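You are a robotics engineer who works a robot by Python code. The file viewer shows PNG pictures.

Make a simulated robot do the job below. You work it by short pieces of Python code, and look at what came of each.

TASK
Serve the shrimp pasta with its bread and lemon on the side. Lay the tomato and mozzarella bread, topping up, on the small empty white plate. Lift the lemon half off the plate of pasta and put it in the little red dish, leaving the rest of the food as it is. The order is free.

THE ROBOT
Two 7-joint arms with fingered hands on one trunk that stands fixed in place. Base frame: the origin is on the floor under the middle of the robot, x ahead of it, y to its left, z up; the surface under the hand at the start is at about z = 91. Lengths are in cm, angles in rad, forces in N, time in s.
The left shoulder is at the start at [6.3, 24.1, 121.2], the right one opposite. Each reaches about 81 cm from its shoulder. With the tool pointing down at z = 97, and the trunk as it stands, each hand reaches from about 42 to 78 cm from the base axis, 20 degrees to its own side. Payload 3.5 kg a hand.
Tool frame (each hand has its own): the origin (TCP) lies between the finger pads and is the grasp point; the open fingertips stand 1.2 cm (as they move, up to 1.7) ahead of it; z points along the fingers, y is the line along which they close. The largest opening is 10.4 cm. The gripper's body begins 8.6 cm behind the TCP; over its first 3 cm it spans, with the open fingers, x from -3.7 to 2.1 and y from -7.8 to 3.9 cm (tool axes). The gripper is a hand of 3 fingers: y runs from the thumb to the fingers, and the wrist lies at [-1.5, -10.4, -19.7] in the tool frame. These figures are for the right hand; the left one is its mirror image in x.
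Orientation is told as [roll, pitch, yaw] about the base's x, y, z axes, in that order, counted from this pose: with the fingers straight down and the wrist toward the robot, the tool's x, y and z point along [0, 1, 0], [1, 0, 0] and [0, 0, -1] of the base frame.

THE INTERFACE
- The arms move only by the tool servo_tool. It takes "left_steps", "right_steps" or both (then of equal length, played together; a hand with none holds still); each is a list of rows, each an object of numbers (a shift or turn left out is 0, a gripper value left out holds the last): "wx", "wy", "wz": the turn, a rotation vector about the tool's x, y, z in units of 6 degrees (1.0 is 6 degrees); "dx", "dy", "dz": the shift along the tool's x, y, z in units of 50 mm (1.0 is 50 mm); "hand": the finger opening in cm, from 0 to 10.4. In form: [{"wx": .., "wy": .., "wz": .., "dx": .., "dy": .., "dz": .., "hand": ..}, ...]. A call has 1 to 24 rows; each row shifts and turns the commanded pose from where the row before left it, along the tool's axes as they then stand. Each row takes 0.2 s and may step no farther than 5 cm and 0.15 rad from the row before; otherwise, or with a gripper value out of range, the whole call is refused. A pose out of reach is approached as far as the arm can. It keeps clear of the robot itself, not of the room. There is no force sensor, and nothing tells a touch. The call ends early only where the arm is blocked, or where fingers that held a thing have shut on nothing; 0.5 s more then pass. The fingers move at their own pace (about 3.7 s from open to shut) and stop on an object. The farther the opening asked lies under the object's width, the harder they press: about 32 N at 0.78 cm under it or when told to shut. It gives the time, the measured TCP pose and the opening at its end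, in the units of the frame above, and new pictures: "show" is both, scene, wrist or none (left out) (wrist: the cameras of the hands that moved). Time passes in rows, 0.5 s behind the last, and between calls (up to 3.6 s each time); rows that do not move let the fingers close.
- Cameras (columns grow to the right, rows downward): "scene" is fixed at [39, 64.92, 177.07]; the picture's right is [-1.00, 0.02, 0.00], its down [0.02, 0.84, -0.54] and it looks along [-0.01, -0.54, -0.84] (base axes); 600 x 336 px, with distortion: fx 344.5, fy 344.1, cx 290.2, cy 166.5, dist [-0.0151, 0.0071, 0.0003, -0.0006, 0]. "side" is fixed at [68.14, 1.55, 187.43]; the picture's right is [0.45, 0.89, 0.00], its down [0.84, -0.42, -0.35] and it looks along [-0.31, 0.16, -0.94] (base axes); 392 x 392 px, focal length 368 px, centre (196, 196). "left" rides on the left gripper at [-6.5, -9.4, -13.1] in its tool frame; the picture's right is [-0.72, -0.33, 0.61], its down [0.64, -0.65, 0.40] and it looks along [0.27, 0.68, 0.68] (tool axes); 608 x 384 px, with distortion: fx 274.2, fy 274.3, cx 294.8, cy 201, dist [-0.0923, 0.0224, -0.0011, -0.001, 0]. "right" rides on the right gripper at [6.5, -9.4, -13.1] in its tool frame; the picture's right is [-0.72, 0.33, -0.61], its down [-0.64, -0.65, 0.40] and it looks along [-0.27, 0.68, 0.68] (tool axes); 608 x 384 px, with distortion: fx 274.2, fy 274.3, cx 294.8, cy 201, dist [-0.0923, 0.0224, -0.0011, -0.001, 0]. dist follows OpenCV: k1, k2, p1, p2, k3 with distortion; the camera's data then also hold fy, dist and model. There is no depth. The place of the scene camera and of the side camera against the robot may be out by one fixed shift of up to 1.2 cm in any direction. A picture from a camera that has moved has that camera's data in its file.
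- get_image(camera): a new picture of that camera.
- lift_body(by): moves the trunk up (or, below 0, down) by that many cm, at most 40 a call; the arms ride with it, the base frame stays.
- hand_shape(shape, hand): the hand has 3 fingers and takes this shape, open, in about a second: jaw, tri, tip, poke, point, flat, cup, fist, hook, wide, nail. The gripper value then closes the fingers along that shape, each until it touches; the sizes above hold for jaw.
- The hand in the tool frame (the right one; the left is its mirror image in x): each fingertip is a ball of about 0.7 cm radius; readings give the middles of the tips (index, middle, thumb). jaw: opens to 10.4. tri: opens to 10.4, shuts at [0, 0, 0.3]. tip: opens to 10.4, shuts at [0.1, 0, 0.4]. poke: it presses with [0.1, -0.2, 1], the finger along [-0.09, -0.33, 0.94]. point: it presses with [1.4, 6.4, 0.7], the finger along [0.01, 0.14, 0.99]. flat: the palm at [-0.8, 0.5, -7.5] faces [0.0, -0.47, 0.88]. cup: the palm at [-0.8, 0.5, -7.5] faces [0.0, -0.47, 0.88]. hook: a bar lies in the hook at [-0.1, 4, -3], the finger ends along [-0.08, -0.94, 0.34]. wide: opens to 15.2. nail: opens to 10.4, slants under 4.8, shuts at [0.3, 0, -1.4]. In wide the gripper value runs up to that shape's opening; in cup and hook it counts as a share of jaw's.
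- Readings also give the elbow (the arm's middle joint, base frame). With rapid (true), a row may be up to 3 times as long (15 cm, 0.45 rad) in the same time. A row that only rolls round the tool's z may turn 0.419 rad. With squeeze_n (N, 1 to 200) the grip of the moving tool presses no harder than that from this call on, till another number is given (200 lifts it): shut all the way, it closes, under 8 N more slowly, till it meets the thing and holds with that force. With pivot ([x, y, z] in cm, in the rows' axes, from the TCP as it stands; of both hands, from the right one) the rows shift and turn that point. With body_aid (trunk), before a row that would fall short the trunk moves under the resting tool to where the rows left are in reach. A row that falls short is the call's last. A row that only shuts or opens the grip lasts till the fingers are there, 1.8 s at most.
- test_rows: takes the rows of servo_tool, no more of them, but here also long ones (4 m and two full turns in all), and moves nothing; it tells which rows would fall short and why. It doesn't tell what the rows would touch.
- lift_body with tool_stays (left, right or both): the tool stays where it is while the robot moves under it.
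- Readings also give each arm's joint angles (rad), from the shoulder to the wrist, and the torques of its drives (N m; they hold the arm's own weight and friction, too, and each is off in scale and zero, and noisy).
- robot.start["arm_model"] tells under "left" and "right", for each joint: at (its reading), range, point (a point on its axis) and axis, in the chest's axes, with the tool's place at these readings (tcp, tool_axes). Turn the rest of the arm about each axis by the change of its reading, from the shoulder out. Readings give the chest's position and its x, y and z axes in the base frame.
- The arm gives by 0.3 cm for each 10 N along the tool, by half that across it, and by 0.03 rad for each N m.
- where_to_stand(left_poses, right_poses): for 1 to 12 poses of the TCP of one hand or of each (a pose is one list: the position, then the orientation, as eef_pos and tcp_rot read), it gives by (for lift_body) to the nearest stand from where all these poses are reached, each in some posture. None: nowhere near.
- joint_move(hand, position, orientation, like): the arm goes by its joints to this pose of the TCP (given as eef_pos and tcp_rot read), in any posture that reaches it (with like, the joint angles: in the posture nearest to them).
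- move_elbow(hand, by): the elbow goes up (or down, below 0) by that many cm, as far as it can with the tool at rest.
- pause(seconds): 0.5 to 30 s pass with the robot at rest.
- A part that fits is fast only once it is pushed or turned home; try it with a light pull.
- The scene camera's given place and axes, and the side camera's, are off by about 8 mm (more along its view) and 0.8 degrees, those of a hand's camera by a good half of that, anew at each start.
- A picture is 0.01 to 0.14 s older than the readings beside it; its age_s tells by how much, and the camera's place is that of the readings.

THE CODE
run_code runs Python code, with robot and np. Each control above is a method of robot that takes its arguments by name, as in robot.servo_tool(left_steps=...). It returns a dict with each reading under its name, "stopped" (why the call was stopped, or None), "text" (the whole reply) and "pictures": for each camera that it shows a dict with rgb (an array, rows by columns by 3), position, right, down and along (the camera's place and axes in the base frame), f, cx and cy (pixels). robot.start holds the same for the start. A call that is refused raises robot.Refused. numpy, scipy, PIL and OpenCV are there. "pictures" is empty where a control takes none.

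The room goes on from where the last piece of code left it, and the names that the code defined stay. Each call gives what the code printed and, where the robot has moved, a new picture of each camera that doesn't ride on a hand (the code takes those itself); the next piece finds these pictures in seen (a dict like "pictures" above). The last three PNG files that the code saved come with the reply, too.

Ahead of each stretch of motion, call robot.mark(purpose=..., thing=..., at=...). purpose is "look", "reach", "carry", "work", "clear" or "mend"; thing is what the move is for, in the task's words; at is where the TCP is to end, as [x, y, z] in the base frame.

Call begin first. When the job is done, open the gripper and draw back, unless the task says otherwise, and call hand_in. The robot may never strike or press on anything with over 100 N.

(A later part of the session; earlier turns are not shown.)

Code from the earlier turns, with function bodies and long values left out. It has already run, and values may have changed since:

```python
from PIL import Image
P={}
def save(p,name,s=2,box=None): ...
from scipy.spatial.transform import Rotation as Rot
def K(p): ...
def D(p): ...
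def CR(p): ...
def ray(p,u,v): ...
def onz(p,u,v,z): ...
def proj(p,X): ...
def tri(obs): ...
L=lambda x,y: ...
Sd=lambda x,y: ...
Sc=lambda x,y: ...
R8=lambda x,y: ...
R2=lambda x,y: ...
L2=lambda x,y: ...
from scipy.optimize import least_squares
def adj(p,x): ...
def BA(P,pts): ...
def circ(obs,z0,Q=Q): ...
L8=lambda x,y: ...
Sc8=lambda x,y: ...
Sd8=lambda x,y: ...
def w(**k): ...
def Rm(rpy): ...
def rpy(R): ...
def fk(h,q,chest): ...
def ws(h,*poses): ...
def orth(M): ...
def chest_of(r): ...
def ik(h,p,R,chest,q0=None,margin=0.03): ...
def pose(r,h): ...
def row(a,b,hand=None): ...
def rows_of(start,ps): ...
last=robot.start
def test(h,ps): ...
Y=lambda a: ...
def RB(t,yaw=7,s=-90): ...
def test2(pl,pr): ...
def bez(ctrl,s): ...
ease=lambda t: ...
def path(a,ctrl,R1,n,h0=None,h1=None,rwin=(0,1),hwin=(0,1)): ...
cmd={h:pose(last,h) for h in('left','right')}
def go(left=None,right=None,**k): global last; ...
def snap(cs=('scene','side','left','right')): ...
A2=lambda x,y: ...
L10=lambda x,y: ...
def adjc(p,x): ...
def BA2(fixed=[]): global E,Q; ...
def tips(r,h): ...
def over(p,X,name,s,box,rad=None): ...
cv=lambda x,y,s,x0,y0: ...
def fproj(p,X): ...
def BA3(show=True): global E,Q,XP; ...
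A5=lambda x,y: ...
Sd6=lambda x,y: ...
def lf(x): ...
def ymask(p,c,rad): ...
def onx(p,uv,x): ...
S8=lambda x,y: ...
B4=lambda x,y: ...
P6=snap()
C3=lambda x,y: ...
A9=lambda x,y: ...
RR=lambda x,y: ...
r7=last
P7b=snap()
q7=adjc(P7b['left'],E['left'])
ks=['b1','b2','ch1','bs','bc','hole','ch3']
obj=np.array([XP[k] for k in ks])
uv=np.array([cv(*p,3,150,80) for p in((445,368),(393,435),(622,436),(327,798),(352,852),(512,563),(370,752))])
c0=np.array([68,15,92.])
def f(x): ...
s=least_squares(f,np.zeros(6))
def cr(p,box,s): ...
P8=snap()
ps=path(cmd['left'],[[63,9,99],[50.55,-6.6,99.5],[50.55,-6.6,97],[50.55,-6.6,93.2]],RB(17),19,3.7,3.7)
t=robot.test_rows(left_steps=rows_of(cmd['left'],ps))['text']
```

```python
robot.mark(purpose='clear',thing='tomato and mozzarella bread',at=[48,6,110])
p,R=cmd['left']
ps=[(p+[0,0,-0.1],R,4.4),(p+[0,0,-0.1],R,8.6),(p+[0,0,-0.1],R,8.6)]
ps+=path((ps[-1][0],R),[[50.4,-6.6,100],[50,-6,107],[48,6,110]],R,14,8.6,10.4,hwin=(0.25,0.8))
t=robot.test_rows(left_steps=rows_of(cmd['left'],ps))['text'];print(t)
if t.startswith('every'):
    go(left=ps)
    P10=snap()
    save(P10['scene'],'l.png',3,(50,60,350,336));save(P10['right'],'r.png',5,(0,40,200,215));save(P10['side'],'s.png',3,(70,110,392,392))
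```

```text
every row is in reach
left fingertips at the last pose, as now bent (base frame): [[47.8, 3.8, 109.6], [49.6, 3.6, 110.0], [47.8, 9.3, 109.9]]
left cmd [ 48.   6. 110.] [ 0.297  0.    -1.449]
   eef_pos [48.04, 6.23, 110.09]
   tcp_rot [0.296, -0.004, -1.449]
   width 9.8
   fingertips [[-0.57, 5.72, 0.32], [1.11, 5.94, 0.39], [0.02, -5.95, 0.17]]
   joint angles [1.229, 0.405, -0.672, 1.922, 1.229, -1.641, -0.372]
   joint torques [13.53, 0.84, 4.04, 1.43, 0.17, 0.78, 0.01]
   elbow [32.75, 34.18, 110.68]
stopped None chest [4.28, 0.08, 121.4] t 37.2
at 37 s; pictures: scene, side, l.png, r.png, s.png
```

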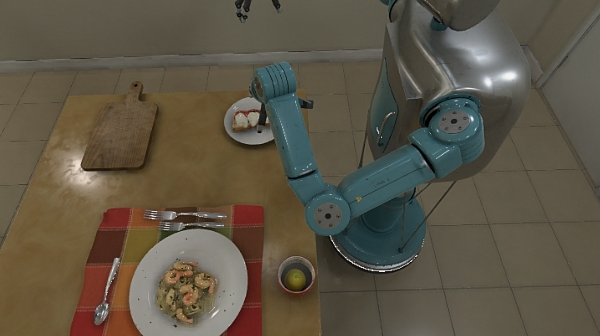

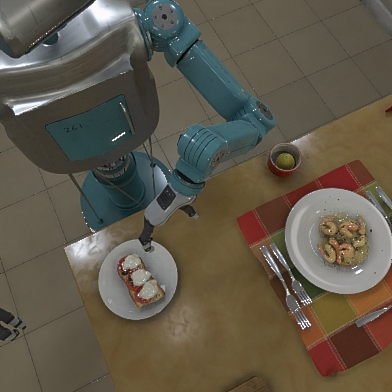

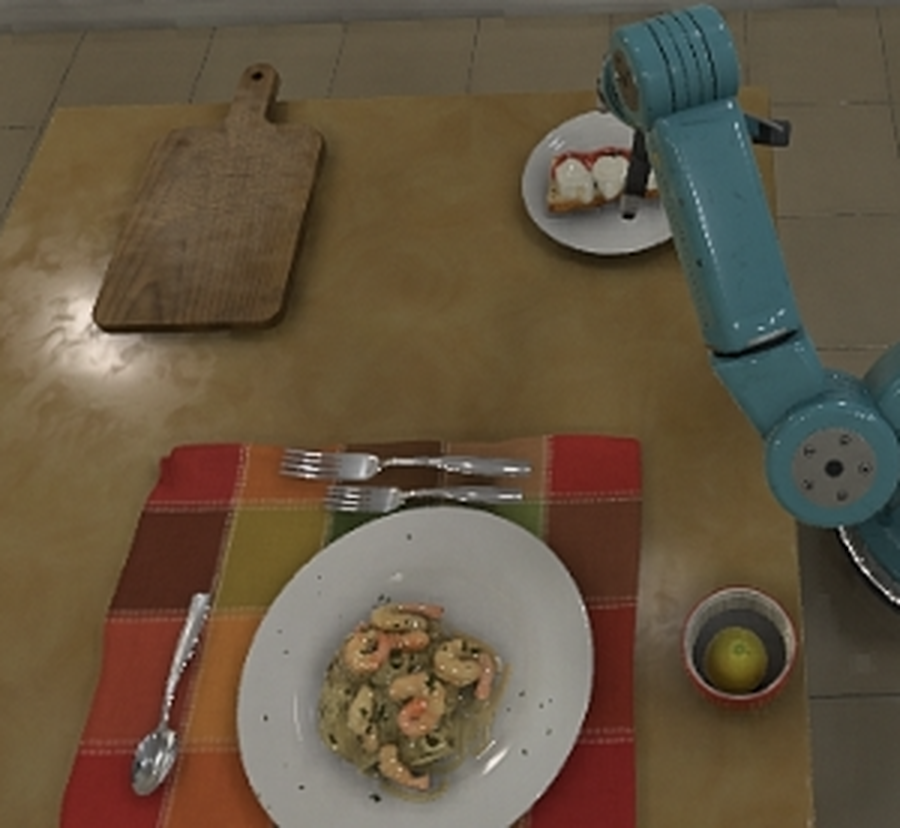

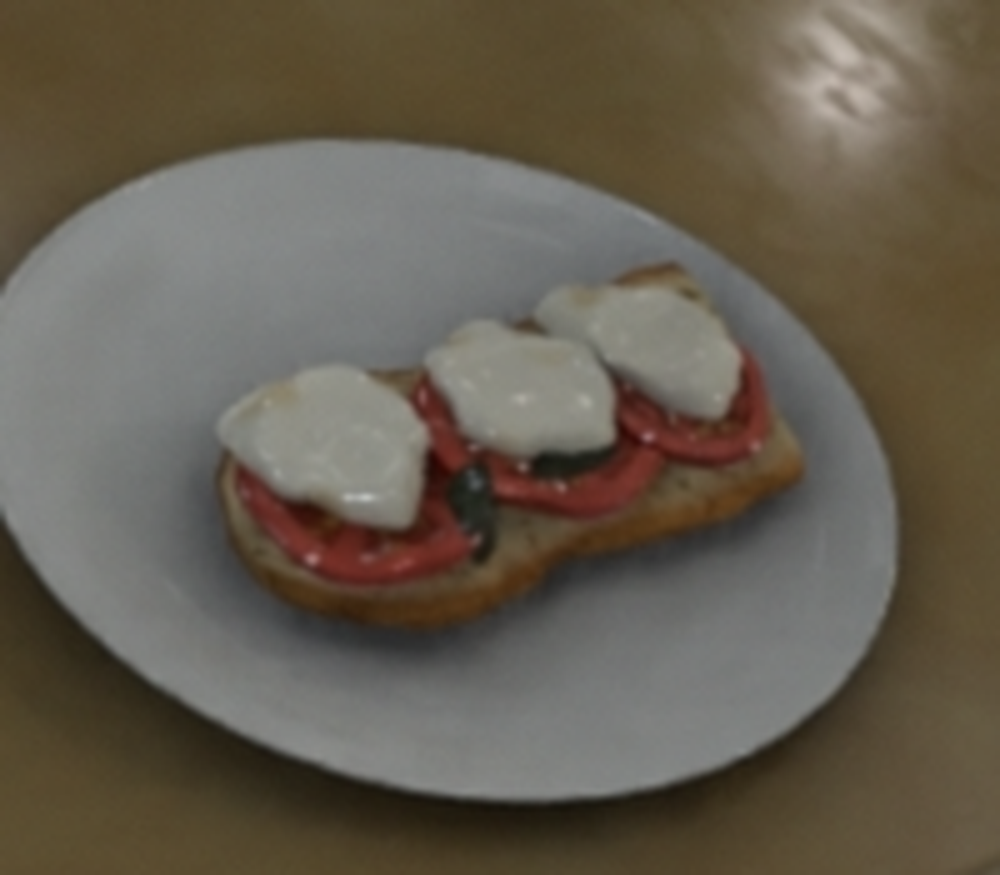

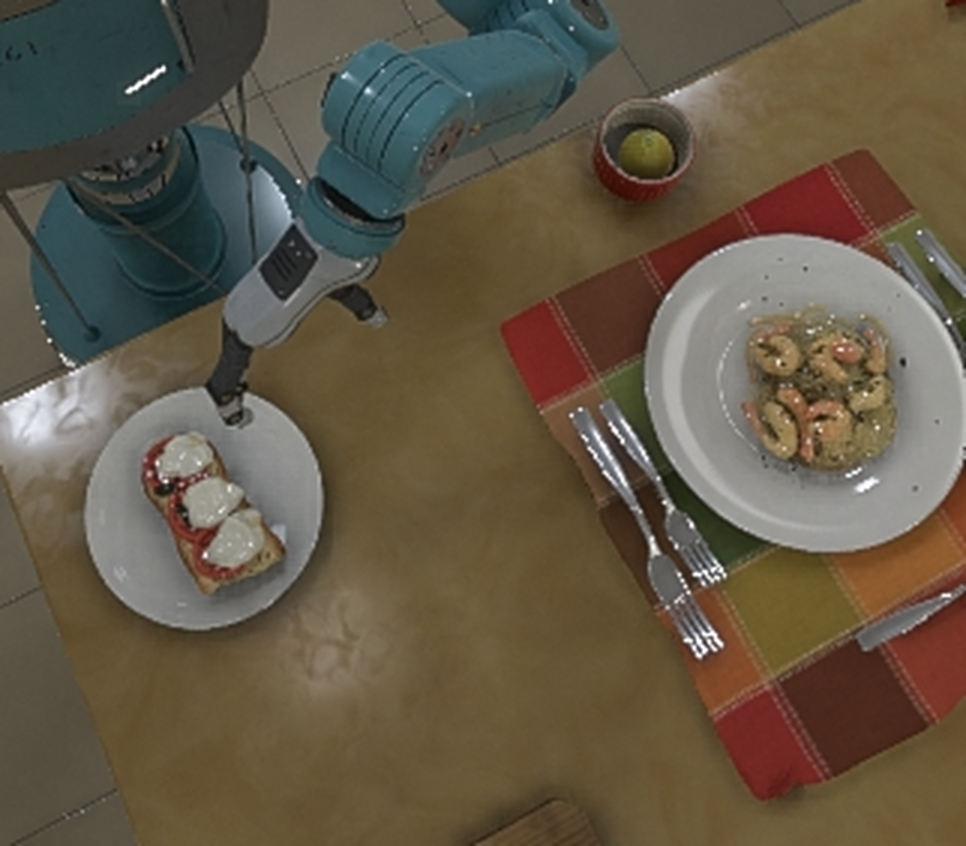

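Request:
hand_in()

```text
Handed in.
```

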